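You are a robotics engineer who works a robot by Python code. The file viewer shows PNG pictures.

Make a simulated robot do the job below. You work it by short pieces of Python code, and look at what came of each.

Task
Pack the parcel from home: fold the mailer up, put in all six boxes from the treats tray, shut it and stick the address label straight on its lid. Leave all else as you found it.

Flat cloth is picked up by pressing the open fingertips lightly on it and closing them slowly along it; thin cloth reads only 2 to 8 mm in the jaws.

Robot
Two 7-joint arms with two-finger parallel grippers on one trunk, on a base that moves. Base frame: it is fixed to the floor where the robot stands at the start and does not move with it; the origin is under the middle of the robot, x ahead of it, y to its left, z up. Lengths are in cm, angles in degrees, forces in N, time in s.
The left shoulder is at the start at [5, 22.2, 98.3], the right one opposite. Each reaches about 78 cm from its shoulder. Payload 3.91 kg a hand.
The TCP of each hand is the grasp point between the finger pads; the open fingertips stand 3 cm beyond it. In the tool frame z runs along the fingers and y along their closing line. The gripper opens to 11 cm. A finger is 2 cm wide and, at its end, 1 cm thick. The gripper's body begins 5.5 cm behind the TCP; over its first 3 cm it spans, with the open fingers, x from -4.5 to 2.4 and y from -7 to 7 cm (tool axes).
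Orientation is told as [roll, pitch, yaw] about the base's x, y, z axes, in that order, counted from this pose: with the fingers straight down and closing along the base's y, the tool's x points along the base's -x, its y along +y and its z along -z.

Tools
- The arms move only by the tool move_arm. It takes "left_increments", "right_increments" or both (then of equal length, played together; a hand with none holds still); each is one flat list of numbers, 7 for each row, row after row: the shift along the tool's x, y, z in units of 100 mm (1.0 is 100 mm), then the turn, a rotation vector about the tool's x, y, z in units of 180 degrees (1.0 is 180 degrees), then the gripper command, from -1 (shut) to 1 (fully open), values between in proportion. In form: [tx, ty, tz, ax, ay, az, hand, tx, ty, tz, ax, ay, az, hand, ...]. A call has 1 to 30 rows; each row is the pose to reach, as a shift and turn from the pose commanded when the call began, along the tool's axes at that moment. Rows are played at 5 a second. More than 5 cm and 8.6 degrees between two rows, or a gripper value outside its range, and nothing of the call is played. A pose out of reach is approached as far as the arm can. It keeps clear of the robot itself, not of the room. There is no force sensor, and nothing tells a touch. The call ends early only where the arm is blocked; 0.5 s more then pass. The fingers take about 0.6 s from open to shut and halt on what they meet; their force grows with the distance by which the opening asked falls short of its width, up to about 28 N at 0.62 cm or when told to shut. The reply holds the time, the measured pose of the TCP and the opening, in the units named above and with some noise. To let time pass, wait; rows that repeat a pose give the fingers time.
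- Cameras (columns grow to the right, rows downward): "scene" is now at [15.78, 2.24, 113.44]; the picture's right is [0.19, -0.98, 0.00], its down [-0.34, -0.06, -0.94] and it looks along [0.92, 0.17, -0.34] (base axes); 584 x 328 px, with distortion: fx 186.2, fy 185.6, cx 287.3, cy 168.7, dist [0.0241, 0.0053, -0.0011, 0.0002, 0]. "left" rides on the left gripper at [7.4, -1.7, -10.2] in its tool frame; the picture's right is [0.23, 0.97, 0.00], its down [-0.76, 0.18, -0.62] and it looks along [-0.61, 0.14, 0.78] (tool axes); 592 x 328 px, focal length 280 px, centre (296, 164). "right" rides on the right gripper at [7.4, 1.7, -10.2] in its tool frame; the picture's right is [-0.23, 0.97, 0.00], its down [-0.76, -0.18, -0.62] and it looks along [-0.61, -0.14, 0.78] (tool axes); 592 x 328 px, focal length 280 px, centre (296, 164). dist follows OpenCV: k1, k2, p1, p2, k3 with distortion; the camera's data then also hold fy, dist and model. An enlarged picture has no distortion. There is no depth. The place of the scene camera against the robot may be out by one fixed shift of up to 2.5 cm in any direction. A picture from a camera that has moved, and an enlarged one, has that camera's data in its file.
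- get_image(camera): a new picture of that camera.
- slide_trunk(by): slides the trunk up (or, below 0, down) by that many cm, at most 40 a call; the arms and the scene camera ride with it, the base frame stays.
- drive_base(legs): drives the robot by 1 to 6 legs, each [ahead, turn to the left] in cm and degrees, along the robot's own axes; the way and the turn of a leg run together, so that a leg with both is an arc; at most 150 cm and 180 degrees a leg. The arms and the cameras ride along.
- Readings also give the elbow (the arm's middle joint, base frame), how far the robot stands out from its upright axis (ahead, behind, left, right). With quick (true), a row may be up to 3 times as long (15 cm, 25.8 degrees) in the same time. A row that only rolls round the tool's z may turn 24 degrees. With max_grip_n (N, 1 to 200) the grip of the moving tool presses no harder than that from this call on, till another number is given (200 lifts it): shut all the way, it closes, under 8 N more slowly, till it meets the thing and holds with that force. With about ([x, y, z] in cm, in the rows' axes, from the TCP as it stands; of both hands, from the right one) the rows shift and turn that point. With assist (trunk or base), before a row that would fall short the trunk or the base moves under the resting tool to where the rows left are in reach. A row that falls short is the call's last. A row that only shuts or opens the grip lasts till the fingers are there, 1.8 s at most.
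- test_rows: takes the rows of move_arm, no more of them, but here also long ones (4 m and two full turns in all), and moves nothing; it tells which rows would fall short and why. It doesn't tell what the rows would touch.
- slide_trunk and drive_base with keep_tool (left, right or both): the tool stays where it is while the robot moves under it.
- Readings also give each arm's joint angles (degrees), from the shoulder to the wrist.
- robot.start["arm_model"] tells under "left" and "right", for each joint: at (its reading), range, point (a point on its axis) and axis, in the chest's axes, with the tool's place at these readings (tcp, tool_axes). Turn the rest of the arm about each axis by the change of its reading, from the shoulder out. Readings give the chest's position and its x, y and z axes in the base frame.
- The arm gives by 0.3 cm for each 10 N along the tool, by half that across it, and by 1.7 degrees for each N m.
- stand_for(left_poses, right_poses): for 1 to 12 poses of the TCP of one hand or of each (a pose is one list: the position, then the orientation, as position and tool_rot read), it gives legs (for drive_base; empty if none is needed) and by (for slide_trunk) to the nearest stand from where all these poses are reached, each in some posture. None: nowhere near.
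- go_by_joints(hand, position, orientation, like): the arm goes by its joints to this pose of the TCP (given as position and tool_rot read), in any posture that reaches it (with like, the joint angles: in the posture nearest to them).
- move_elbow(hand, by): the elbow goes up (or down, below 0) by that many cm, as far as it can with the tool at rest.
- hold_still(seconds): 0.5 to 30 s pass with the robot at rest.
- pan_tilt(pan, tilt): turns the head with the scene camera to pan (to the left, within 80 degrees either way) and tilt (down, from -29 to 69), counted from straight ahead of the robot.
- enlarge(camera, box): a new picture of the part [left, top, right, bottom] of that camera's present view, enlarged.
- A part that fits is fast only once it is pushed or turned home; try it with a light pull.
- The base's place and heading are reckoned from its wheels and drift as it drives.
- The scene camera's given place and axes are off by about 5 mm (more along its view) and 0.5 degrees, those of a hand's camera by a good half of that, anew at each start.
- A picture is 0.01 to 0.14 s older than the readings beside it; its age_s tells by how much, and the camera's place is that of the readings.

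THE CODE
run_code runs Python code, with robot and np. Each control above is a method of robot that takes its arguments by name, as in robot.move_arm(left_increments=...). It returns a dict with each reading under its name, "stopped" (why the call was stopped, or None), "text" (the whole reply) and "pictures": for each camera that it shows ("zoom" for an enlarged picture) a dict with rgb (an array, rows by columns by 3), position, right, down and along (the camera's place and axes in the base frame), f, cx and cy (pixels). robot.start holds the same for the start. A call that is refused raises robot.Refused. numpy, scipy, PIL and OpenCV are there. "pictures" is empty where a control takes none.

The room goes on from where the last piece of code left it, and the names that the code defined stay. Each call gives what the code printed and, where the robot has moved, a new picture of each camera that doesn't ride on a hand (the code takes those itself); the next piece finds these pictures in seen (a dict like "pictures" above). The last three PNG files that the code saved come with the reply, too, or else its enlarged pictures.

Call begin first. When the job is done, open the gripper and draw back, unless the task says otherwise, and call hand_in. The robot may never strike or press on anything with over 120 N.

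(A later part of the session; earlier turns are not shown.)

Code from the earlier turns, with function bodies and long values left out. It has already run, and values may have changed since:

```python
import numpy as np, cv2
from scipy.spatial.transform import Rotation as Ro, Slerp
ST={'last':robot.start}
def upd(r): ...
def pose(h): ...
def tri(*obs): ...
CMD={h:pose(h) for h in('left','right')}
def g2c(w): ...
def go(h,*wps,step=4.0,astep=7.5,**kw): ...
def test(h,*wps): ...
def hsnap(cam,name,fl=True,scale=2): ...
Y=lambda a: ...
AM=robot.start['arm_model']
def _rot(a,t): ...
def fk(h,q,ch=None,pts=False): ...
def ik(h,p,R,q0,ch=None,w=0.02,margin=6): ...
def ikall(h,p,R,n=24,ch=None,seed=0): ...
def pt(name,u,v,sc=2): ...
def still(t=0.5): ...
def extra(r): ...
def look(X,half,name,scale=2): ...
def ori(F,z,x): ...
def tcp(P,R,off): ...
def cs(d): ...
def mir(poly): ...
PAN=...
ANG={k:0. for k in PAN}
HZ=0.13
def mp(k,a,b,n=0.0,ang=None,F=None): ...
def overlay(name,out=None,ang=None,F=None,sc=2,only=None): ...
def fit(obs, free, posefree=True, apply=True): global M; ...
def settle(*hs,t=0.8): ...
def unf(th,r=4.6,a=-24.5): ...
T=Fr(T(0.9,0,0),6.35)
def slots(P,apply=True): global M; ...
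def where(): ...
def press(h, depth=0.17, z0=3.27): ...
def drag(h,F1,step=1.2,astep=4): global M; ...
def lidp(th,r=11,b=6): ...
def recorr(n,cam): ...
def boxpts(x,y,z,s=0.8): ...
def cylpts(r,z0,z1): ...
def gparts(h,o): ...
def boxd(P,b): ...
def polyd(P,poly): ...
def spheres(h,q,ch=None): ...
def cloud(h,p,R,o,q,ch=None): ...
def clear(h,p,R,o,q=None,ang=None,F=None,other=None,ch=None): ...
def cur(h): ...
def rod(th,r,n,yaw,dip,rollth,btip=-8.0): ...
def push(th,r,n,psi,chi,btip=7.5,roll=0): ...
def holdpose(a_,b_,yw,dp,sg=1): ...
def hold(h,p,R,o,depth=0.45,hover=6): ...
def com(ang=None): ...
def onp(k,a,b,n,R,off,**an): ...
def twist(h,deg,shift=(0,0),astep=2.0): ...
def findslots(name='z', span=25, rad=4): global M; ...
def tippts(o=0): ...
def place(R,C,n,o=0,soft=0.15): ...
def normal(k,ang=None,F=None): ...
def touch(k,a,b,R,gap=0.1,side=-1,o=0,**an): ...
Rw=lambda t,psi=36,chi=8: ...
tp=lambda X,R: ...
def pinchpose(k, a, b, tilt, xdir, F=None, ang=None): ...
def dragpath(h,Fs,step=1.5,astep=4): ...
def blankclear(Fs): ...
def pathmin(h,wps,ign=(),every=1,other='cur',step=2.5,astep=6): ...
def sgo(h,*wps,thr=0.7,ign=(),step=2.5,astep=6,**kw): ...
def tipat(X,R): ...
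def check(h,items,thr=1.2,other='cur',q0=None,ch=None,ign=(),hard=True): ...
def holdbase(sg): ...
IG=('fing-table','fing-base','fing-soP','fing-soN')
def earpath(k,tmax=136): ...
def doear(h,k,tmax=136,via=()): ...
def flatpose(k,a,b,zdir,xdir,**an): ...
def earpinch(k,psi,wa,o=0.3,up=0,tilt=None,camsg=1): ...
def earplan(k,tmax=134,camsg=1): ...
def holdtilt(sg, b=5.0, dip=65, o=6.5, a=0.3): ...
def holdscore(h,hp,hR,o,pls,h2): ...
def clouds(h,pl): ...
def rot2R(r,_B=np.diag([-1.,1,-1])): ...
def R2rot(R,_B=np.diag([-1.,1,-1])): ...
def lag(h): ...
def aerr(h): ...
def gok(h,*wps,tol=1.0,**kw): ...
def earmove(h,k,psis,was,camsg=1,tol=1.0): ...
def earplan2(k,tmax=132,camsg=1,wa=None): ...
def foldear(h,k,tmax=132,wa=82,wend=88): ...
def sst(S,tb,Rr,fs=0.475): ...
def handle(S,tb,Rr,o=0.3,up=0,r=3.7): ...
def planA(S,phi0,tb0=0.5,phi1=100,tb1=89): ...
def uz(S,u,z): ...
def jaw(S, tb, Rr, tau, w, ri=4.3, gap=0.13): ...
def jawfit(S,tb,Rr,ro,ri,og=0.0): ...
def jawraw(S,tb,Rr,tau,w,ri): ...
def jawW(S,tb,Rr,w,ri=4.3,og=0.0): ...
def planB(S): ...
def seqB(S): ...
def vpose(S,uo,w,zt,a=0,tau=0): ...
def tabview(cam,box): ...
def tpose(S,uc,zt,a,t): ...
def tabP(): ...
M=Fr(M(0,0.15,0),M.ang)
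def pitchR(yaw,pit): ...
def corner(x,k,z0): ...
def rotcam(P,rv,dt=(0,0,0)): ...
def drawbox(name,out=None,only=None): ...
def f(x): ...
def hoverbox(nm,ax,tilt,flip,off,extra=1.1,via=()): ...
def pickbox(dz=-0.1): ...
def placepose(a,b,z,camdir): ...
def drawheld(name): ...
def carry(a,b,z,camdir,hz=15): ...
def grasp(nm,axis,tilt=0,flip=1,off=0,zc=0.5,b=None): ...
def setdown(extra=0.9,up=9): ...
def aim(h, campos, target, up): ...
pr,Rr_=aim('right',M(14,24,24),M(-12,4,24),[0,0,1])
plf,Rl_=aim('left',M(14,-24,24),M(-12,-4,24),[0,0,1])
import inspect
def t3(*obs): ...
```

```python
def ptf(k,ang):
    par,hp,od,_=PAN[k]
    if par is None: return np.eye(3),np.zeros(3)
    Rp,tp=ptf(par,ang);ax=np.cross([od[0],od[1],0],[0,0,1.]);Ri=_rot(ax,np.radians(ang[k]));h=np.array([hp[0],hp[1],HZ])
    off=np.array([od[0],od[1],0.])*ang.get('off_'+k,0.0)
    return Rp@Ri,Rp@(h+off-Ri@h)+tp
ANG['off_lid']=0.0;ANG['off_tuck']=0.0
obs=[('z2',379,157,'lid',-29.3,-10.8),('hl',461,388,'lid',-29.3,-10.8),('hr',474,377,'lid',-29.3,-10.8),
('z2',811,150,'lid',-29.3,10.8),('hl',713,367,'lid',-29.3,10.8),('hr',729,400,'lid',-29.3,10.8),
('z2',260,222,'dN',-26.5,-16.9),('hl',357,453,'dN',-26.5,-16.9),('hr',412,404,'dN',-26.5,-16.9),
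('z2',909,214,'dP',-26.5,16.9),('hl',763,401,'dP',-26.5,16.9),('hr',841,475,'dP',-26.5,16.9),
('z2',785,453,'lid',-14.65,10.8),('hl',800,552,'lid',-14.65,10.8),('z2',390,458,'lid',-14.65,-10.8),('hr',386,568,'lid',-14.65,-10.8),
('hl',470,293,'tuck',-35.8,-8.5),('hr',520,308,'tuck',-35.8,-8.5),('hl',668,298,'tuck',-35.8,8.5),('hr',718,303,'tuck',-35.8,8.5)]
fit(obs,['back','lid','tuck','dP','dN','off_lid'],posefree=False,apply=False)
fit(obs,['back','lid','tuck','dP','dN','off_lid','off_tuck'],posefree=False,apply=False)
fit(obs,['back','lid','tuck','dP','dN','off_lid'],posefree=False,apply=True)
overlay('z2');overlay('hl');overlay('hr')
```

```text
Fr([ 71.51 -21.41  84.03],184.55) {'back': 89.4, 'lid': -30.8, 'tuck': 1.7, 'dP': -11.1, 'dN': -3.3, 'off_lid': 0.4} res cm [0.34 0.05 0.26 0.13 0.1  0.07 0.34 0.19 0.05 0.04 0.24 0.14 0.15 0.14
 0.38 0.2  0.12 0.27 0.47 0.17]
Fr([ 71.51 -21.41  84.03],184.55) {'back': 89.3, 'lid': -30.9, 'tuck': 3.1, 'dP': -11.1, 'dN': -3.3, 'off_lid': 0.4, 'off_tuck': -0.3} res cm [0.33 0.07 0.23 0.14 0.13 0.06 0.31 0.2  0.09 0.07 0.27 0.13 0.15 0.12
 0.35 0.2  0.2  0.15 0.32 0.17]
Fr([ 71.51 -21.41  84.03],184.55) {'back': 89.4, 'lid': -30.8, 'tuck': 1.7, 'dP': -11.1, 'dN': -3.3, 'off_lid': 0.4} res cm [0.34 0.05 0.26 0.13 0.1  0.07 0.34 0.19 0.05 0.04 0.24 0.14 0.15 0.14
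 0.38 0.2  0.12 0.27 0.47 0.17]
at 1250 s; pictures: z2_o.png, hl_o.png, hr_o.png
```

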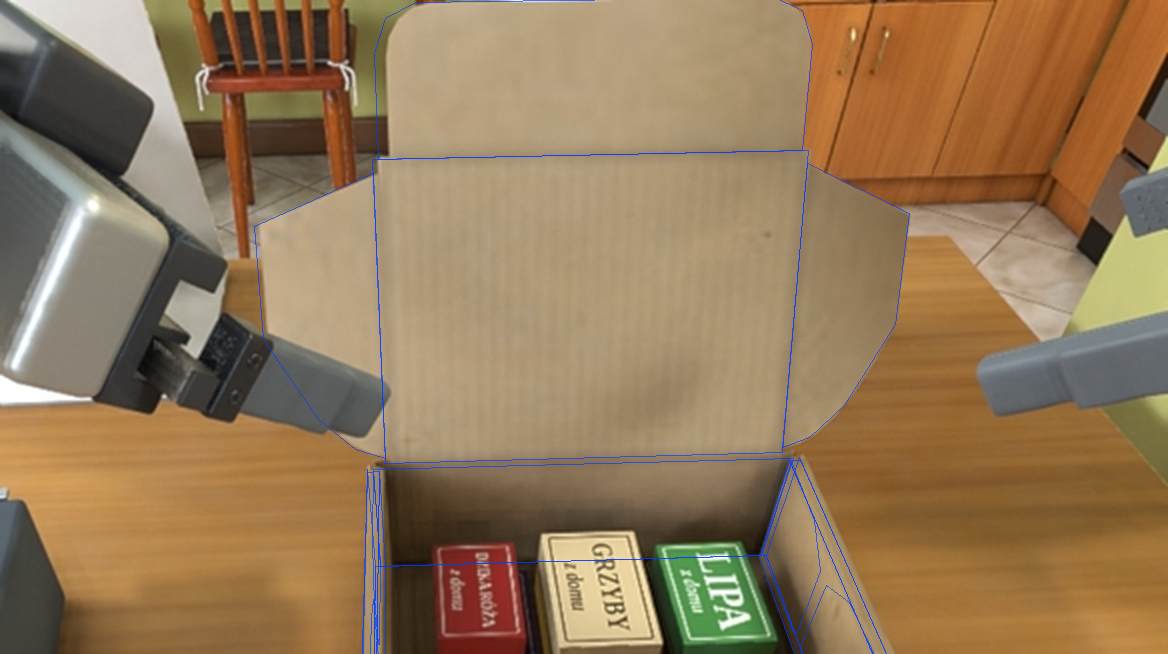

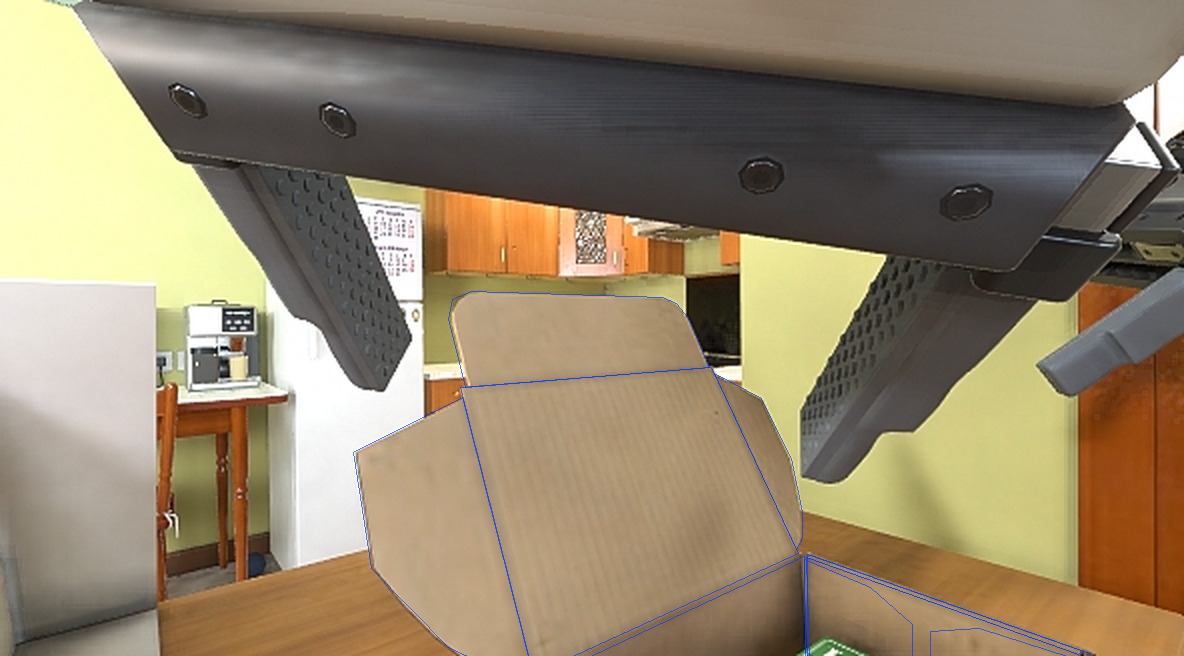

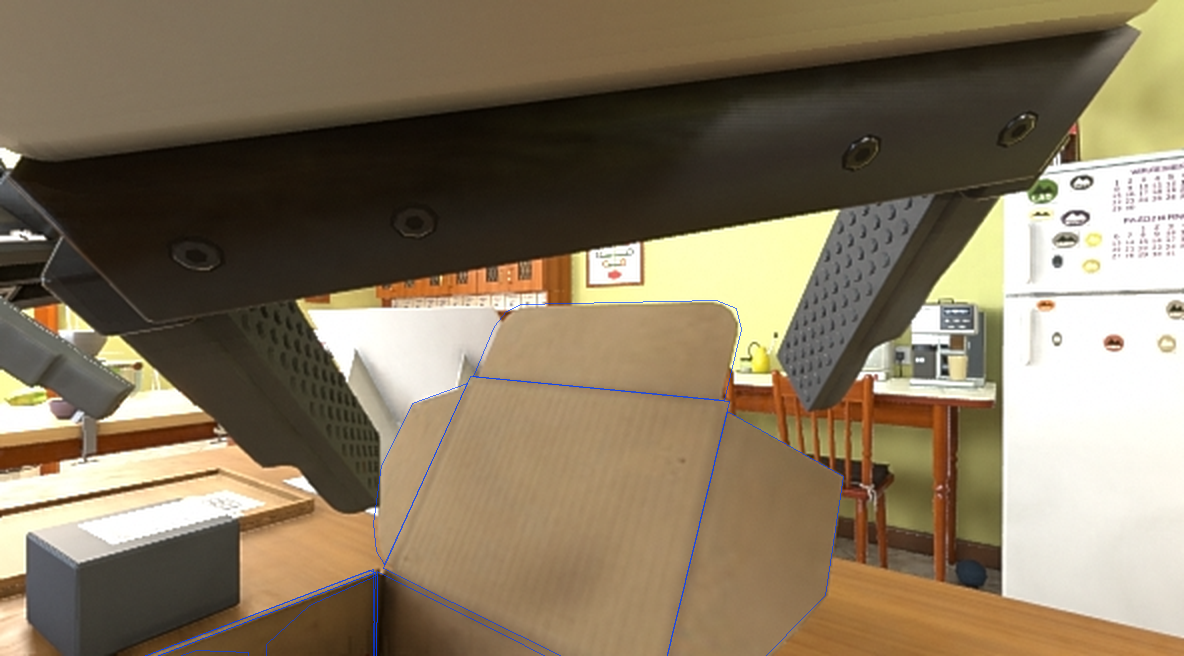

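```python
def dustpose(S,psi,lidabs,gam=68,s=9,d=3,camup=1):
    sg=1 if S=='P' else -1;c,sn=cs(gam)
    an={'d'+S:psi,'lid':lidabs-ANG['back']}
    p,R=flatpose('d'+S,-(14.65+s),sg*(10.8+d),[c,-sg*sn,0],[-camup*sn,-camup*sg*c,0],**an)
    return p,R,an
def reachpath(h,poses,q0=None,ch=None):
    q=np.array(q0 if q0 is not None else ST['last'][h+'_joint angles'],float);rg=np.array(AM[h]['range']);out=[]
    for p,R in poses:
        q,e=ik(h,p,R,q,ch,margin=2);out.append((e,np.min(np.minimum(q-rg[:,0],rg[:,1]-q)),q.copy()))
    return out
print(AM['right']['range'],AM['left']['range'])
la0=ANG['back']+ANG['lid'];print(la0)
for S,h in (('P','right'),('N','left')):
  for gam in (45,55,68,80):
    for ps0 in (15,30):
        path=[(ps0,la0),(ps0+10,70),(ps0+20,80),(60,88),(75,88),(90,88),(105,88),(120,88),(133,88)]
        r=reachpath(h,[dustpose(S,a,b,gam)[:2] for a,b in path])
        print(S,gam,ps0,[round(x[0],1) for x in r],[int(x[1]) for x in r],r[0][2].round(),r[-1][2].round())
print(ST['last']['text'])
```

```text
[[-66.0, 170.0], [-23.0, 147.0], [-147.0, 147.0], [2.0, 144.0], [-164.0, 164.0], [-115.0, 115.0], [-172.0, 172.0]] [[-66.0, 170.0], [-23.0, 147.0], [-147.0, 147.0], [2.0, 144.0], [-164.0, 164.0], [-115.0, 115.0], [-172.0, 172.0]]
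58.60295455353907
P 45 15 [np.float64(1.9), np.float64(3.7), np.float64(9.0), np.float64(16.5), np.float64(18.6), np.float64(19.2), np.float64(18.1), np.float64(15.8), np.float64(13.2)] [5, 2, 2, 2, 2, 2, 2, 2, 2] [  94.   21. -127.    8.  -13.  107.  -67.] [  97.  -17. -145.    4.  -73.  102.   69.]
P 45 30 [np.float64(0.0), np.float64(0.0), np.float64(0.0), np.float64(0.0), np.float64(0.0), np.float64(0.0), np.float64(0.0), np.float64(0.0), np.float64(0.0)] [2, 2, 2, 2, 6, 9, 12, 14, 16] [ 108.   27. -145.   34.   -5.   89.  -56.] [ 126.   20. -131.  101.  -99.   81.  119.]
P 55 15 [np.float64(0.9), np.float64(0.0), np.float64(0.0), np.float64(0.0), np.float64(0.0), np.float64(0.0), np.float64(0.0), np.float64(0.0), np.float64(0.0)] [5, 17, 10, 21, 20, 18, 21, 21, 12] [  92.   24. -126.    8.   -5.  105.  -68.] [ 108.   26. -111.  104. -123.  103.  119.]
P 55 30 [np.float64(0.0), np.float64(0.0), np.float64(0.0), np.float64(0.0), np.float64(0.0), np.float64(0.0), np.float64(0.0), np.float64(0.0), np.float64(0.0)] [2, 2, 2, 9, 18, 18, 21, 25, 16] [ 113.   35. -145.   48.   -0.   77.  -58.] [ 113.   24. -117.  104. -118.   98.  122.]
P 68 15 [np.float64(0.0), np.float64(0.0), np.float64(0.0), np.float64(0.0), np.float64(0.0), np.float64(0.0), np.float64(0.0), np.float64(0.0), np.float64(0.0)] [2, 2, 2, 2, 10, 12, 17, 15, 6] [  96.   30. -145.   23.   22.   95.  -73.] [ 107.   22. -117.  106.   47. -108.  -54.]
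P 68 30 [np.float64(0.0), np.float64(0.0), np.float64(0.0), np.float64(0.0), np.float64(0.0), np.float64(0.0), np.float64(0.0), np.float64(0.0), np.float64(0.0)] [2, 2, 2, 2, 10, 12, 17, 15, 6] [ 115.   43. -145.   60.    7.   64.  -65.] [ 107.   22. -117.  106.   47. -108.  -54.]
P 80 15 [np.float64(0.0), np.float64(0.0), np.float64(0.0), np.float64(0.0), np.float64(0.0), np.float64(0.0), np.float64(0.0), np.float64(0.0), np.float64(0.0)] [12, 11, 13, 23, 14, 12, 16, 2, 2] [  96.   40. -134.   39.   21.   84.  -77.] [ 107.   16. -126.  105.   42. -113.  -47.]
P 80 30 [np.float64(0.0), np.float64(0.0), np.float64(0.0), np.float64(0.0), np.float64(0.0), np.float64(0.0), np.float64(0.0), np.float64(0.0), np.float64(0.0)] [9, 8, 15, 23, 14, 12, 16, 2, 2] [ 111.   52. -138.   69.   11.   55.  -72.] [ 107.   16. -126.  105.   42. -113.  -47.]
N 45 15 [np.float64(1.8), np.float64(3.6), np.float64(8.8), np.float64(14.7), np.float64(0.0), np.float64(0.0), np.float64(0.0), np.float64(0.0), np.float64(0.0)] [5, 2, 2, 2, 20, 21, 19, 11, 3] [  93.   -1. -103.    8.  -32.   95.  -52.] [ 118.  -19. -125.   63.  -84.   85.  114.]
N 45 30 [np.float64(0.0), np.float64(0.0), np.float64(0.0), np.float64(0.0), np.float64(0.0), np.float64(0.0), np.float64(0.0), np.float64(0.0), np.float64(0.0)] [15, 8, 2, 8, 11, 13, 14, 6, 2] [ 104.    4. -132.   31.   -9.   78.  -39.] [ 121.  -21. -129.   63.  -79.   82.  113.]
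N 55 15 [np.float64(0.2), np.float64(0.0), np.float64(0.0), np.float64(0.0), np.float64(0.0), np.float64(0.0), np.float64(0.0), np.float64(0.0), np.float64(0.0)] [6, 19, 10, 2, 2, 6, 7, 2, 2] [  92.    0. -123.    8.   -4.   91.  -56.] [ 115.  -21. -123.   65.   84.  -91.  -61.]
N 55 30 [np.float64(0.0), np.float64(0.0), np.float64(0.0), np.float64(0.0), np.float64(0.0), np.float64(0.0), np.float64(0.0), np.float64(0.0), np.float64(0.0)] [20, 11, 2, 31, 30, 34, 25, 15, 6] [ 107.   15. -126.   50.  -11.   61.  -39.] [ 105.  -16. -109.   65. -113.  102.  116.]
N 68 15 [np.float64(0.0), np.float64(0.0), np.float64(0.0), np.float64(0.0), np.float64(0.0), np.float64(0.0), np.float64(0.0), np.float64(0.0), np.float64(0.0)] [32, 29, 21, 12, 15, 20, 17, 8, 2] [  94.   18. -114.   41.   -4.   68.  -59.] [ 104.  -21. -116.   65.   60. -105.  -59.]
N 68 30 [np.float64(0.0), np.float64(0.0), np.float64(0.0), np.float64(0.0), np.float64(0.0), np.float64(0.0), np.float64(0.0), np.float64(0.0), np.float64(0.0)] [26, 16, 5, 3, 5, 11, 10, 2, 2] [ 105.   25. -120.   66.  -11.   44.  -43.] [ 104.  -21. -116.   65.   60. -105.  -59.]
N 80 15 [np.float64(0.0), np.float64(0.0), np.float64(0.0), np.float64(0.0), np.float64(0.0), np.float64(0.0), np.float64(0.0), np.float64(0.0), np.float64(0.5)] [42, 41, 40, 25, 25, 22, 7, 2, 2] [  88.   26. -105.   53.   -3.   56.  -64.] [  96.  -21. -115.   65.   42. -113.  -61.]
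N 80 30 [np.float64(0.0), np.float64(0.0), np.float64(0.0), np.float64(0.0), np.float64(0.0), np.float64(0.0), np.float64(0.0), np.float64(0.0), np.float64(0.5)] [35, 27, 22, 21, 25, 24, 10, 2, 2] [  98.   33. -112.   76.  -10.   31.  -50.] [  96.  -21. -115.   65.   42. -113.  -61.]
clock: 1249.6
left_position: [66.15, -5.34, 107.43]
left_tool_rot: [16.0, -49.3, -53.6]
left_opening: 10.98
left_joint angles: [92.9, 46.4, -80.3, 126.1, 63.2, -60.3, 34.2]
left_elbow: [43.83, 29.45, 114.8]
right_position: [68.9, -37.93, 107.65]
right_tool_rot: [-15.9, -49.1, 62.8]
right_opening: 11.0
right_joint angles: [119.6, 87.9, -107.1, 125.3, 95.3, -48.6, -9.7]
right_elbow: [36.5, -66.57, 114.38]
trunk travel left (down, up): [-37.6, 10.6]
robot x, y, heading: [22.44, -16.03, 7.1]
stands out: [51.7, 29.3, 48.7, 58.1]
chest position: [22.21, -15.93, 113.48]
chest axes: [[0.9925, 0.1224, 0.0], [-0.1224, 0.9925, 0.0], [0.0, 0.0, 1.0]]
head pan, tilt: [-5.1, 50.1]
at 1250 s; pictures: none, as the robot has not moved
```

```python
def qfor(h,p,R,q0=None):
    q=np.array(q0 if q0 is not None else ST['last'][h+'_joint angles'],float)
    return ik(h,p,R,q,None,margin=8)
for aa in (0,3):
    ph,Rh,_=vpose('N',11.925,0.9,4.5,a=aa)
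    qh,e=qfor('left',ph,Rh);print('holder',aa,qh.round(),round(e,2))
    oth=cloud('left',ph,Rh,0.9,qh)
    for gam,la in ((40,90),(48,90),(55,90),(48,100)):
        print('gam',gam,'la',la)
        its=[]
        for ps in (25,45,65,85,105,120,133):
            p,R,an=dustpose('P',ps,la,gam,s=9.5,d=3);its.append((p,R,0.3,an))
        check('right',its,thr=2.5,other=oth,hard=False,ign=('fing-dP',),q0=[110,40,-120,80,0,60,-40])
```

```text
holder 0 [ 84.   9. -87.  74.  84. -90.  62.] 0.0
gam 40 la 90
0  [ 126   56 -134   86  -36   52  -56] {'fing-lid': 2.1}
1  [ 138   57 -145  102  -55   36  -21] {'fing-lid': 2.1}
2  [ 141   55 -145  113  -90   35   32] {'fing-lid': 2.1}
3  [ 139   47 -141  118 -108   47   73] {'fing-lid': 2.1}
4  [ 136   35 -138  115 -107   59   98] {'fing-lid': 1.8}
5  [ 134   26 -136  109 -100   68  110] {'fing-lid': 1.3}
6  [ 131   19 -135  101  -93   75  117] {'fing-lid': 0.7, 'body-lid': 2.5, 'body-tuck': 0.6}
gam 48 la 90
0  [ 121   61 -129   87  -33   49  -62] {'fing-lid': 2.2}
1  [ 137   63 -145  105  -55   28  -25] {'fing-lid': 2.2}
2  [ 134   64 -137  118 -107   34   41] {'fing-lid': 2.2}
3  [ 129   56 -131  124 -126   53   80] {'fing-lid': 2.2}
4  [ 126   42 -127  121 -123   71  103] {'fing-lid': 1.9}
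5  [ 123   31 -124  113 -116   82  115] {'fing-lid': 1.3}
6  [ 120   24 -123  104 -109   90  122] {'fing-lid': 0.8, 'body-tuck': 1.5, 'arm-o_arm': 2.5}
gam 55 la 90
0  [ 116   65 -125   88  -28   47  -69] {'fing-lid': 2.3}
1  [ 135   68 -144  108  -52   22  -31] {'fing-lid': 2.3}
2  [ 122   71 -126  121 -121   33   47] {'fing-lid': 2.3}
3  [ 117   61 -120  128 -140   58   83] {'fing-lid': 2.3}
4  [ 114   46 -117  124 -137   81  104] {'fing-lid': 1.9}
5  [ 112   34 -114  116 -130   94  115] {'fing-lid': 1.4}
6  [ 109   26 -112  106 -123  103  122] {'fing-lid': 0.9, 'body-tuck': 2.1, 'body-o_arm': 2.3, 'arm-o_arm': 1.3}
gam 48 la 100
0  [ 121   70 -128   99  -41   39  -64] {'fing-lid': 2.2}
1  [ 129   75 -135  115  -82   24  -11] {'fing-lid': 2.2}
2  [ 117   75 -122  127 -134   37   52] {'fing-lid': 2.2}
3  [ 111   64 -116  133 -148   62   85] {'fing-lid': 2.2}
4  [ 108   49 -112  129 -144   85  107] {'fing-lid': 1.9}
5  [ 105   39 -109  122 -137   98  118] {'fing-lid': 1.3}
6  [ 103   31 -105  113 -131  107  126] {'fing-lid': 0.8, 'body-tuck': 1.5}
holder 3 [ 85.  12. -89.  83.  85. -90.  68.] 0.0
gam 40 la 90
0  [ 126   56 -134   86  -36   52  -56] {'fing-lid': 2.1}
1  [ 138   57 -145  102  -55   36  -21] {'fing-lid': 2.1}
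2  [ 141   55 -145  113  -90   35   32] {'fing-lid': 2.1}
3  [ 139   47 -141  118 -108   47   73] {'fing-lid': 2.1}
4  [ 136   35 -138  115 -107   59   98] {'fing-lid': 1.8}
5  [ 134   26 -136  109 -100   68  110] {'fing-lid': 1.3}
6  [ 131   19 -135  101  -93   75  117] {'fing-lid': 0.7, 'body-lid': 2.5, 'body-tuck': 0.6}
gam 48 la 90
0  [ 121   61 -129   87  -33   49  -62] {'fing-lid': 2.2}
1  [ 137   63 -145  105  -55   28  -25] {'fing-lid': 2.2}
2  [ 134   64 -137  118 -107   34   41] {'fing-lid': 2.2}
3  [ 129   56 -131  124 -126   53   80] {'fing-lid': 2.2}
4  [ 126   42 -127  121 -123   71  103] {'fing-lid': 1.9}
5  [ 123   31 -124  113 -116   82  115] {'fing-lid': 1.3}
6  [ 120   24 -123  104 -109   90  122] {'fing-lid': 0.8, 'body-tuck': 1.5, 'arm-o_arm': 1.7}
gam 55 la 90
0  [ 116   65 -125   88  -28   47  -69] {'fing-lid': 2.3}
1  [ 135   68 -144  108  -52   22  -31] {'fing-lid': 2.3}
2  [ 122   71 -126  121 -121   33   47] {'fing-lid': 2.3}
3  [ 117   61 -120  128 -140   58   83] {'fing-lid': 2.3}
4  [ 114   46 -117  124 -137   81  104] {'fing-lid': 1.9}
5  [ 112   34 -114  116 -130   94  115] {'fing-lid': 1.4}
6  [ 109   26 -112  106 -123  103  122] {'fing-lid': 0.9, 'body-tuck': 2.1, 'body-o_arm': 2.1, 'arm-o_arm': 0.0}
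gam 48 la 100
0  [ 121   70 -128   99  -41   39  -64] {'fing-lid': 2.2}
1  [ 129   75 -135  115  -82   24  -11] {'fing-lid': 2.2}
2  [ 117   75 -122  127 -134   37   52] {'fing-lid': 2.2}
3  [ 111   64 -116  133 -148   62   85] {'fing-lid': 2.2}
4  [ 108   49 -112  129 -144   85  107] {'fing-lid': 1.9}
5  [ 105   39 -109  122 -137   98  118] {'fing-lid': 1.3}
6  [ 103   31 -105  113 -131  107  126] {'fing-lid': 0.8, 'body-tuck': 1.5, 'arm-o_arm': 2.0}
at 1250 s; pictures: none, as the robot has not moved
```

```python
def fwpose(b,lean,cam=1,zt=4.6):
    # pinch of the front wall; lean>0: hand leans to +b ; cam=+1: camera on +b side
    c,s=cs(lean);R=ori(M,[0,-s,-c],[0,cam*c,-cam*s])
    return tcp(M(7.55,b,zt),R,[0,0,3]),R
for h,sg in (('left',-1),('right',1)):
  for lean in (20,35):
    for cam in (1,-1):
        p,R=fwpose(sg*5,sg*lean,cam)
        sol=ikall(h,p,R,n=12);q,e=qfor(h,p,R)
        print(h,lean,cam,'near',q.round(),round(e,1),'best',(round(sol[0][0]),sol[0][1].round()) if sol else None)
```

```text
left 20 1 near [ 70.  16. -74.  96.  77. -83. 164.] 0.0 best (39, array([  97.,   16., -106.,   96.,  -79.,   56.,  -16.]))
left 20 -1 near [ 81.  17. -87.  96.  86. -72. -15.] 0.0 best (20, array([ 58.,  11., -60.,  96.,  66., -95., -20.]))
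left 35 1 near [ 72.  26. -81. 101.  87. -61. 158.] 0.0 best (43, array([ 86.,  26., -98., 101., -82.,  48., -23.]))
left 35 -1 near [ 74.  26. -83. 101.  88. -59. -22.] 0.0 best (33, array([ 52.,  18., -56., 101.,  71., -82., -26.]))
right 20 1 near [ 102.   56. -113.  114.  103.  -59.  -36.] 0.0 best (30, array([ 60.,  54., -61., 114.,  87., -83., -34.]))
right 20 -1 near [ 117.   50. -132.  114.  112.  -48.  140.] 0.0 best (30, array([ 77.,  58., -83., 114., -87.,  72., -34.]))
right 35 1 near [  95.   64. -109.  112.  114.  -51.  -53.] 0.0 best (32, array([ 83.,  65., -94., 112., -71.,  56., 130.]))
right 35 -1 near [ 117.   57. -137.  112.  130.  -39.  117.] 0.0 best (32, array([ 60.,  63., -67., 112., 101., -65., 133.]))
at 1250 s; pictures: none, as the robot has not moved
```

```python
ph,Rh=fwpose(-4.5,-35,-1)
qh=check('left',[(ph-Rh[:,2]*6,Rh,3.0),(ph,Rh,3.0),(ph,Rh,0.3)],thr=2.5,hard=False)
oth=cloud('left',ph,Rh,0.3,qh)
its=[]
for ps in (25,45,65,85,105,120,133):
    p,R,an=dustpose('P',ps,96,52,s=9.5,d=3.2);its.append((p,R,0.3,an))
check('right',its,thr=2.5,other=oth,hard=False,ign=('fing-dP','fing-lid'),q0=[110,40,-120,80,0,60,-40])
sgo('left',(ph-Rh[:,2]*9,Rh,g2c(3.5)),(ph-Rh[:,2]*4.5,Rh))
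settle('left')
hsnap('left','hl');overlay('hl')
look(M(0,0,10),22,'z1');overlay('z1')
```

```text
0  [ 77  31 -78 105  94 -65 -23] {'fing-front': 2.1}
1  [ 73  25 -82 101  87 -60 -21] {'fing-front': 1.4}
2  [ 73  25 -82 101  87 -60 -21] {'fing-front': 0.0}
0  [ 118   69 -125   94  -34   42  -68] {}
1  [ 136   71 -145  113  -66   20  -23] {}
2  [ 121   74 -126  126 -132   34   52] {}
3  [ 114   63 -120  132 -147   60   86] {}
4  [ 111   47 -115  128 -143   84  107] {}
5  [ 108   36 -112  120 -135   97  119] {}
6  [ 106   29 -109  111 -129  106  126] {'body-tuck': 2.0}
  path left 10 {'fing-front': (1.7, 9)} ik 0.0 [ 81  30 -85 104  95 -59 -22]
l [63.13, -13.0, 94.75] [0.3, -35.0, -85.8] o=3.5 t=1252.1 err [[-0.16, 0.23, -0.02]]
at 1253 s; pictures: scene, hl_o.png, z1.png, z1_o.png
```

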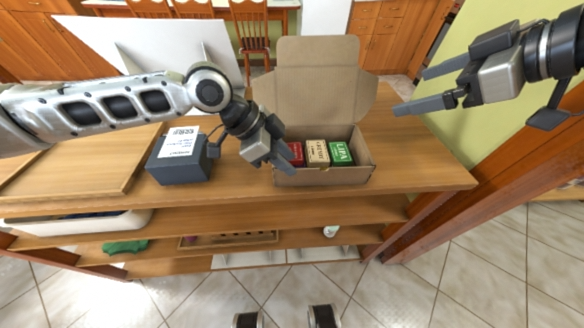

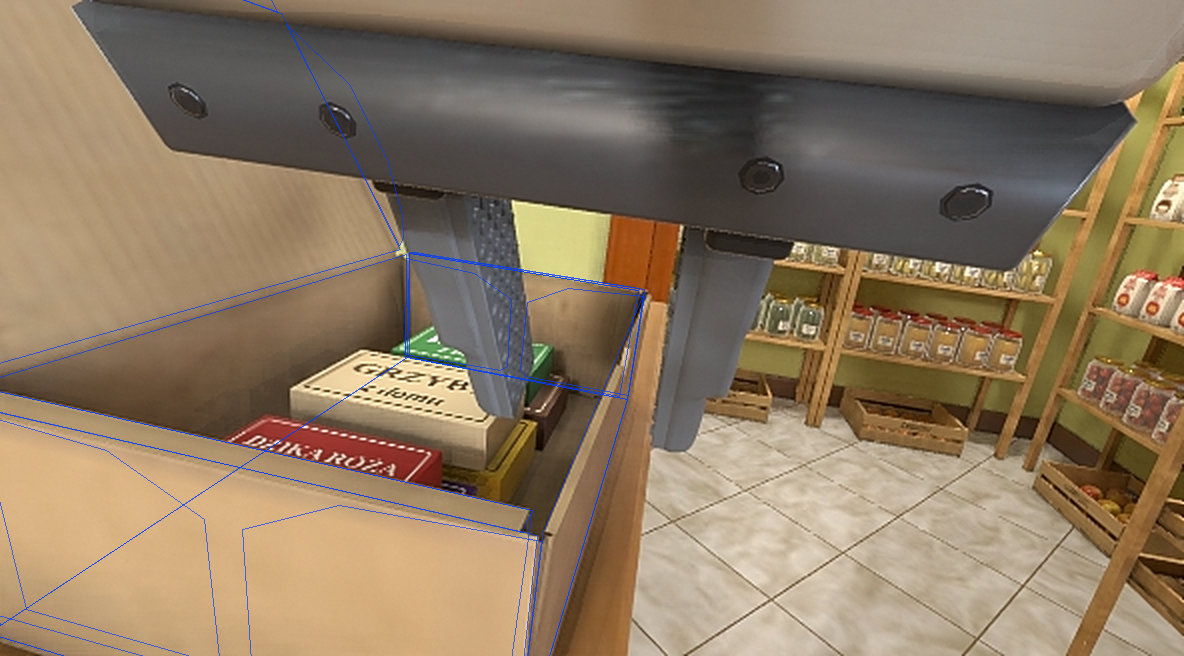

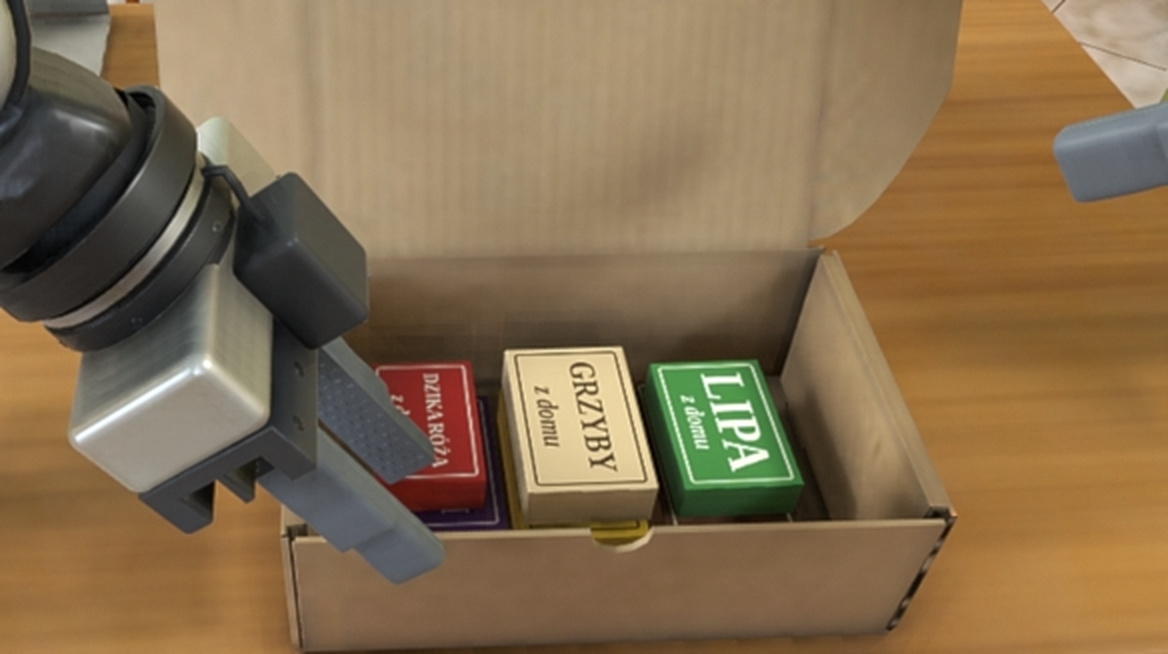

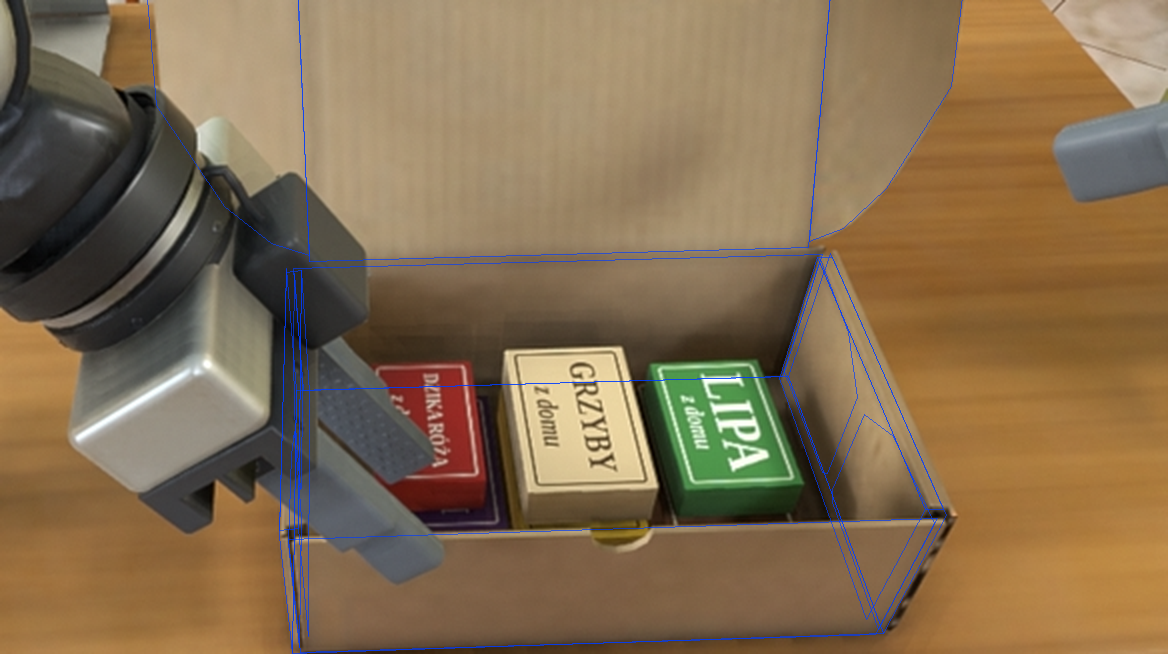

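```python
gok('left',(None,None,g2c(2.4)),(ph,Rh),step=1.5)
settle('left')
go('left',(None,None,-1),max_grip_n=16)
still(0.5);print(ST['last']['left_opening'],M.R.T@lag('left'))
# right hand: pre-grasp around the P flap, lid still leaning
GAM=52;S_=9.5;D_=3.2
pf,Rf,anf=dustpose('P',30,88,GAM,S_,D_)
# flap point now and in final state
Xn=mp('dP',-(14.65+S_),10.8+D_);Xf=mp('dP',-(14.65+S_),10.8+D_,0,{**ANG,**anf})
print(M.inv(Xn),M.inv(Xf))
for ps,la in ((30,88),(25,78),(25,70),(30,65)):
    _,R_,_=dustpose('P',ps,la,GAM,S_,D_)
    p_=tcp(Xn,R_,[0,0,3])
    print(ps,la)
    check('right',[(p_-R_[:,2]*7,R_,7),(p_,R_,7)],thr=2.5,hard=False,q0=[110,40,-120,80,0,60,-40])
    print('  flap in tool',[(R_.T@(mp('dP',a,b)-p_)).round(1) for a,b in PAN['dP'][3][2:]])
```

```text
left M [ 7.56 -6.05  7.03] lag [ 0.01  0.17 -0.03] aerr 0.4 o 2.38
l [63.54, -15.94, 91.1] [0.1, -34.9, -85.5] o=0.28 t=1257.3 err [[0.04, 0.01, 0.01]]
0.28 [-0.04 -0.01  0.01]
[-13.11  13.94  15.41] [-6.36 13.57 17.17]
30 88
0  [ 118   59 -127   71  -26   57  -67] {}
1  [ 110   52 -125   70  -23   49  -69] {'fing-lid': 2.2, 'fing-dP': 0.6}
  flap in tool [array([-6.2, -2.8,  5.3]), array([-4.1,  0.5,  2.5]), array([0.4, 2.8, 0.6]), array([ 5.6, -0.1,  3.2])]
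25 78
0  [ 112   47 -127   49  -18   76  -69] {}
1  [ 107   43 -126   53  -16   67  -69] {'fing-dP': 1.1}
  flap in tool [array([-6.1, -2. ,  6.2]), array([-4.1,  0.8,  2.7]), array([0.4, 2.4, 0.2]), array([ 5.5, -0.5,  2.8])]
25 70
0  [ 107   37 -128   30  -14   90  -67] {}
1  [ 104   37 -128   41  -13   77  -66] {'fing-dP': 1.3}
  flap in tool [array([-6. , -1.1,  6.7]), array([-4. ,  1.2,  2.9]), array([ 0.4,  2.1, -0. ]), array([ 5.4, -1.1,  2.5])]
30 65
0  [ 108   36 -130   31  -15   89  -59] {}
1  [ 106   36 -130   42  -14   77  -58] {'fing-lid': 2.2, 'fing-dP': 1.3}
  flap in tool [array([-6. , -0.5,  6.9]), array([-3.9,  1.6,  3. ]), array([ 0.5,  2.1, -0. ]), array([ 5.3, -1.7,  2.3])]
at 1258 s; pictures: scene
```

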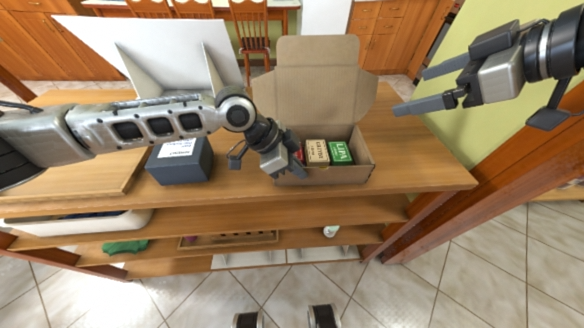

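```python
def jointpath(h,q1,n=14,other='cur'):
    q0=np.array(ST['last'][h+'_joint angles'],float);oth=cur('left' if h=='right' else 'right');mn={}
    for t in np.linspace(0,1,n):
        q=q0+(np.array(q1)-q0)*t;p,R=fk(h,q,None)[:2]
        for k,d in clear(h,p,R,ST['last'][h+'_opening'],q,None,None,oth).items():
            k=f'{k[0]}-{k[1]}'
            if d<mn.get(k,(99,))[0]: mn[k]=(round(float(d),1),round(t,2))
    return {k:v for k,v in mn.items() if v[0]<8}
_,Ra,_=dustpose('P',25,78,GAM,S_,D_)
pa=tcp(Xn,Ra,[0,0,3])
pm=M(2,20,30)
qm,e=ik('right',pm,Ra,np.array([112,60,-127,90,-18,50,-69.]),None,margin=8);print(qm.round(),e)
print(jointpath('right',qm))
print(pathmin('right',[(pm,Ra),(pa-Ra[:,2]*7,Ra)]))
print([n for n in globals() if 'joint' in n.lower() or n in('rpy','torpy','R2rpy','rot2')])
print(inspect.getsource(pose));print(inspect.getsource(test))
```

```text
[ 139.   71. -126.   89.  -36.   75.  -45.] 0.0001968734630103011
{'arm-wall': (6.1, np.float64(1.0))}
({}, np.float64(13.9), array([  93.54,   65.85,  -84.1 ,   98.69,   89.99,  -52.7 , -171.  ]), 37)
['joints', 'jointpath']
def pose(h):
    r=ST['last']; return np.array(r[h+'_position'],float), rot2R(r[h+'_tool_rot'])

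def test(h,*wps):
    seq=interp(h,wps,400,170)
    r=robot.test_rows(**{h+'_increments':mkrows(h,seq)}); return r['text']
at 1258 s; pictures: none, as the robot has not moved
```

```python
Rz0=rot2R([0,0,0])
def R2rot(R):
    return Ro.from_matrix(R@Rz0.T).as_euler('xyz',degrees=True)
assert np.allclose(rot2R(R2rot(Ra)),Ra,atol=1e-6)
def gbj(h,p,R,like):
    r=upd(robot.go_by_joints(hand=h,position=[float(x) for x in p],orientation=[float(x) for x in R2rot(R)],like=[float(x) for x in like]))
    CMD[h]=(np.array(p,float),R);print(r['stopped'],extra(r),ST['last'][h+'_joint angles'],'lag',lag(h).round(2),aerr(h))
pm=M(0,21,27)
qm,e=ik('right',pm,Ra,np.array([112,55,-120,90,-18,50,-69.]),None,margin=8);print(qm.round(),e)
jp=jointpath('right',qm);print(jp)
assert all(v[0]>3 for v in jp.values())
gbj('right',pm,Ra,qm)
print(ST['last']['left_opening'],lag('left'))
print(pathmin('right',[(pa-Ra[:,2]*7,Ra,g2c(7)),(pa,Ra)]))
print(test('right',(pa-Ra[:,2]*7,Ra),(pa,Ra),*[dustpose('P',ps,la,GAM,S_,D_)[:2] for ps,la in ((30,88),(50,92),(70,96),(90,96),(110,96),(122,96),(133,96))]))
```

```text
[ 131.   70. -125.   85.  -35.   73.  -50.] 0.00015765060338897695
{'arm-wall': (5.1, np.float64(1.0))}
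None  [127.2, 71.0, -119.2, 85.3, -37.1, 73.7, -49.1] lag [-0.09 -0.04 -0.01] 0.1745172046190599
0.28 [ 0.04 -0.01  0.01]
({'fing-dP': (1.0, 6)}, np.float64(0.0), array([ 102.1 ,   44.82, -115.55,   52.51,  -25.2 ,   68.06,  -65.83]), 8)
every row is in reach
at 1261 s; pictures: scene
```

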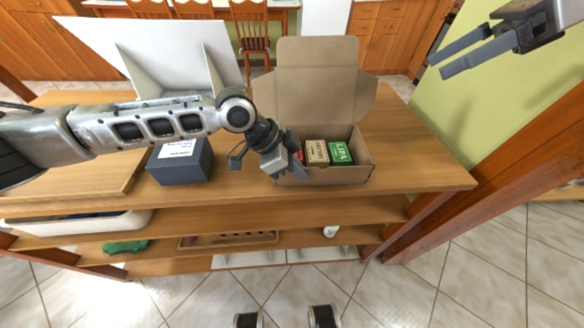

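```python
sgo('right',(pa-Ra[:,2]*7,Ra,g2c(8)),max_grip_n=200)
settle('right')
print(ST['last']['left_opening'],ST['last']['right_joint angles'],ST['last']['right_elbow'])
hsnap('right','hr');overlay('hr')
look(M(-8,8,16),18,'z1');overlay('z1')
```

```text
path right 5 {} ik 0.0 [ 107   48 -116   48  -26   78  -66]
r [83.98, -41.65, 106.25] [-15.7, 45.9, -122.1] o=8.01 t=1262.9 err [[-0.3, -0.11, 0.1]]
0.28 [107.3, 49.7, -114.3, 50.5, -27.6, 77.2, -65.2] [52.36, -56.06, 119.02]
at 1264 s; pictures: scene, hr_o.png, z1.png, z1_o.png
```

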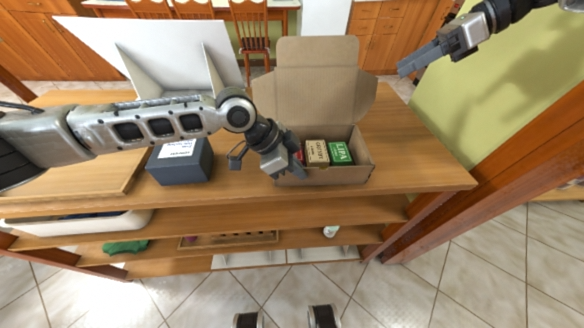

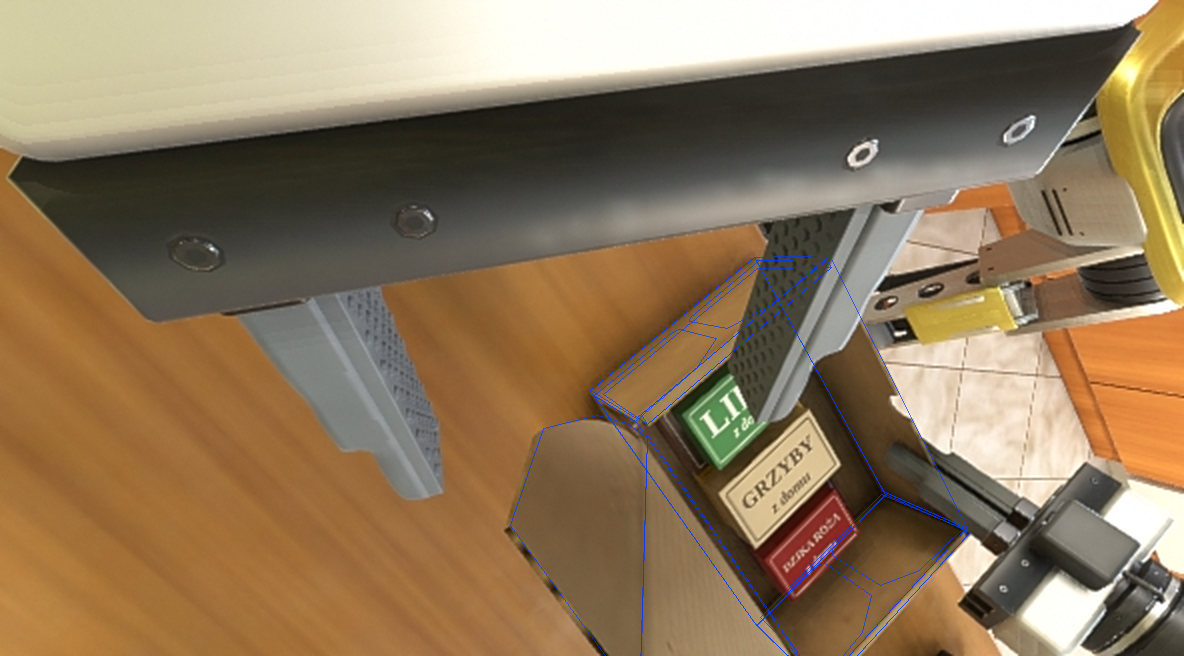

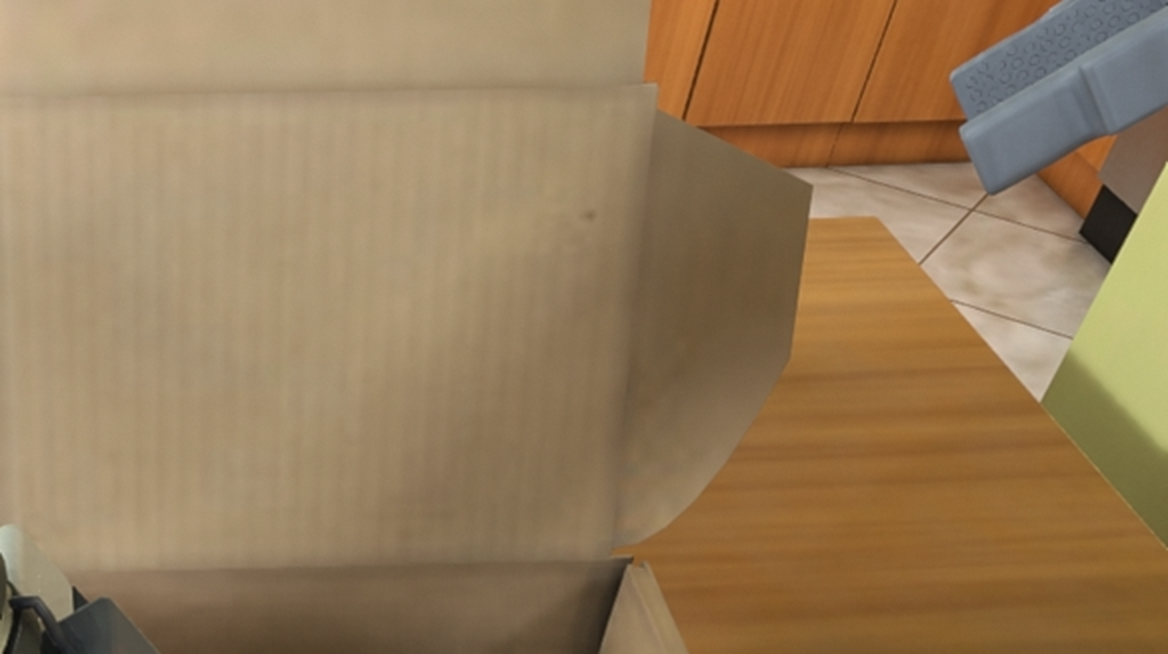

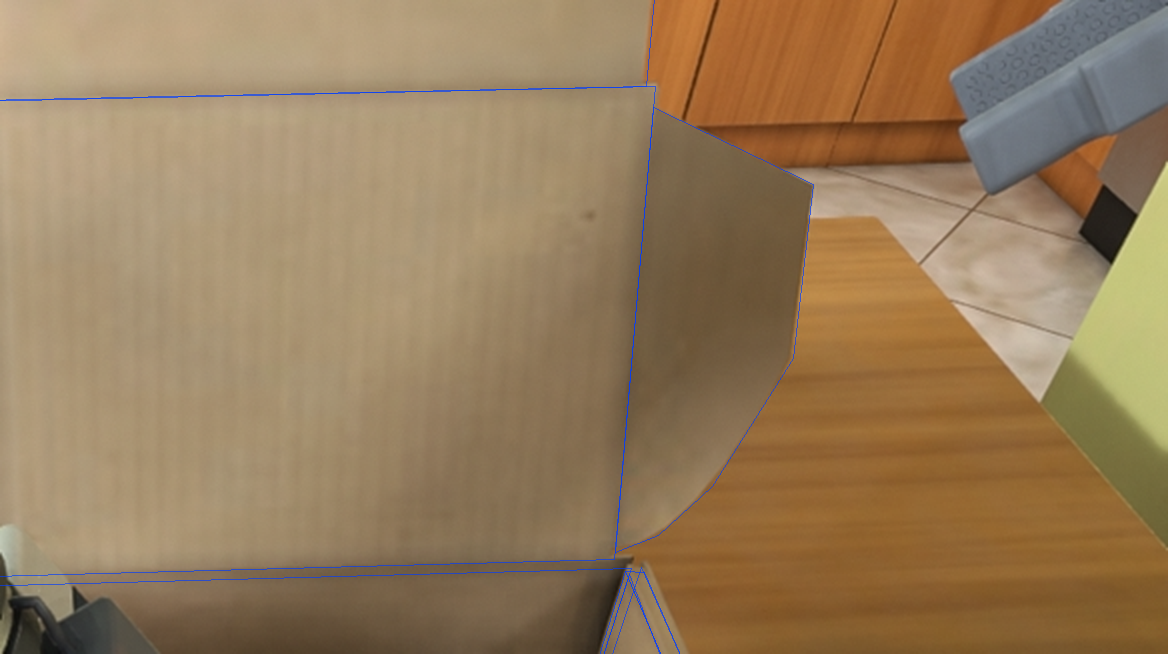

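```python
from scipy.spatial.transform import Slerp
def drawplan(S,Ra,ps0,la0,ps1,la1,o0=6.0,n=8):
    sg=1 if S=='P' else -1
    pf,Rf,anf=dustpose(S,ps1,la1,GAM,S_,D_)
    cf=Rf.T@(mp('d'+S,-26.5,sg*16.9,0,{**ANG,**anf})-pf)
    sy=-np.sign(normal('d'+S,{**ANG,**anf})@Rf[:,1])
    sl=Slerp([0,1],Ro.from_matrix([Ra,Rf]));out=[]
    for t in np.linspace(0,1,n+1):
        an={'d'+S:ps0+(ps1-ps0)*t,'lid':la0+(la1-la0)*t-ANG['back']};R=sl(t).as_matrix()
        o=o0+(2.5-o0)*t
        p=mp('d'+S,-26.5,sg*16.9,0,{**ANG,**an})-R@np.array([cf[0],sy*(o/2-0.13),cf[2]])
        out.append((p,R,o,an))
    return out,(pf,Rf,anf),sy
print(normal('dP',ANG),M.R.T@normal('dP',ANG))
pl,fin,sy=drawplan('P',Ra,ANG['dP'],ANG['back']+ANG['lid'],30,88);print(sy)
check('right',pl,thr=2.0,hard=False)
p0,R0_,o0,_=pl[0]
pstart=p0+R0_[:,1]*sy*0.8
sgo('right',(pstart-R0_[:,2]*6,R0_,g2c(6.0)),(pstart,R0_),thr=0.3,step=2)
settle('right');hsnap('right','hr');overlay('hr')
```

```text
[-0.82 -0.26  0.51] [0.84 0.19 0.51]
1.0
0  [ 102   45 -114   55  -27   66  -64] {'fing-lid': 1.8, 'fing-dP': 0.1}
1  [ 104   48 -115   60  -28   63  -63] {'fing-dP': 0.1}
2  [ 105   51 -115   66  -30   61  -62] {'fing-dP': 0.0}
3  [ 107   54 -116   71  -31   58  -60] {'fing-dP': 0.1}
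4  [ 109   57 -117   76  -33   55  -59] {'fing-dP': 0.0}
5  [ 111   60 -117   81  -35   53  -57] {'fing-dP': 0.0}
6  [ 112   62 -118   85  -37   50  -55] {'fing-dP': 0.1}
7  [ 114   65 -119   90  -39   48  -54] {'fing-dP': 0.0}
8  [ 115   67 -120   94  -42   45  -52] {'fing-dP': 0.0}
  path right 5 {'fing-lid': (1.3, 4), 'fing-dP': (0.8, 4)} ik 0.0 [ 100   43 -114   51  -26   68  -66]
r [86.04, -35.78, 100.85] [-15.5, 45.9, -122.2] o=5.98 t=1265.1 err [[0.26, -0.04, -0.15]]
at 1266 s; pictures: scene, hr.png, hr_o.png
```

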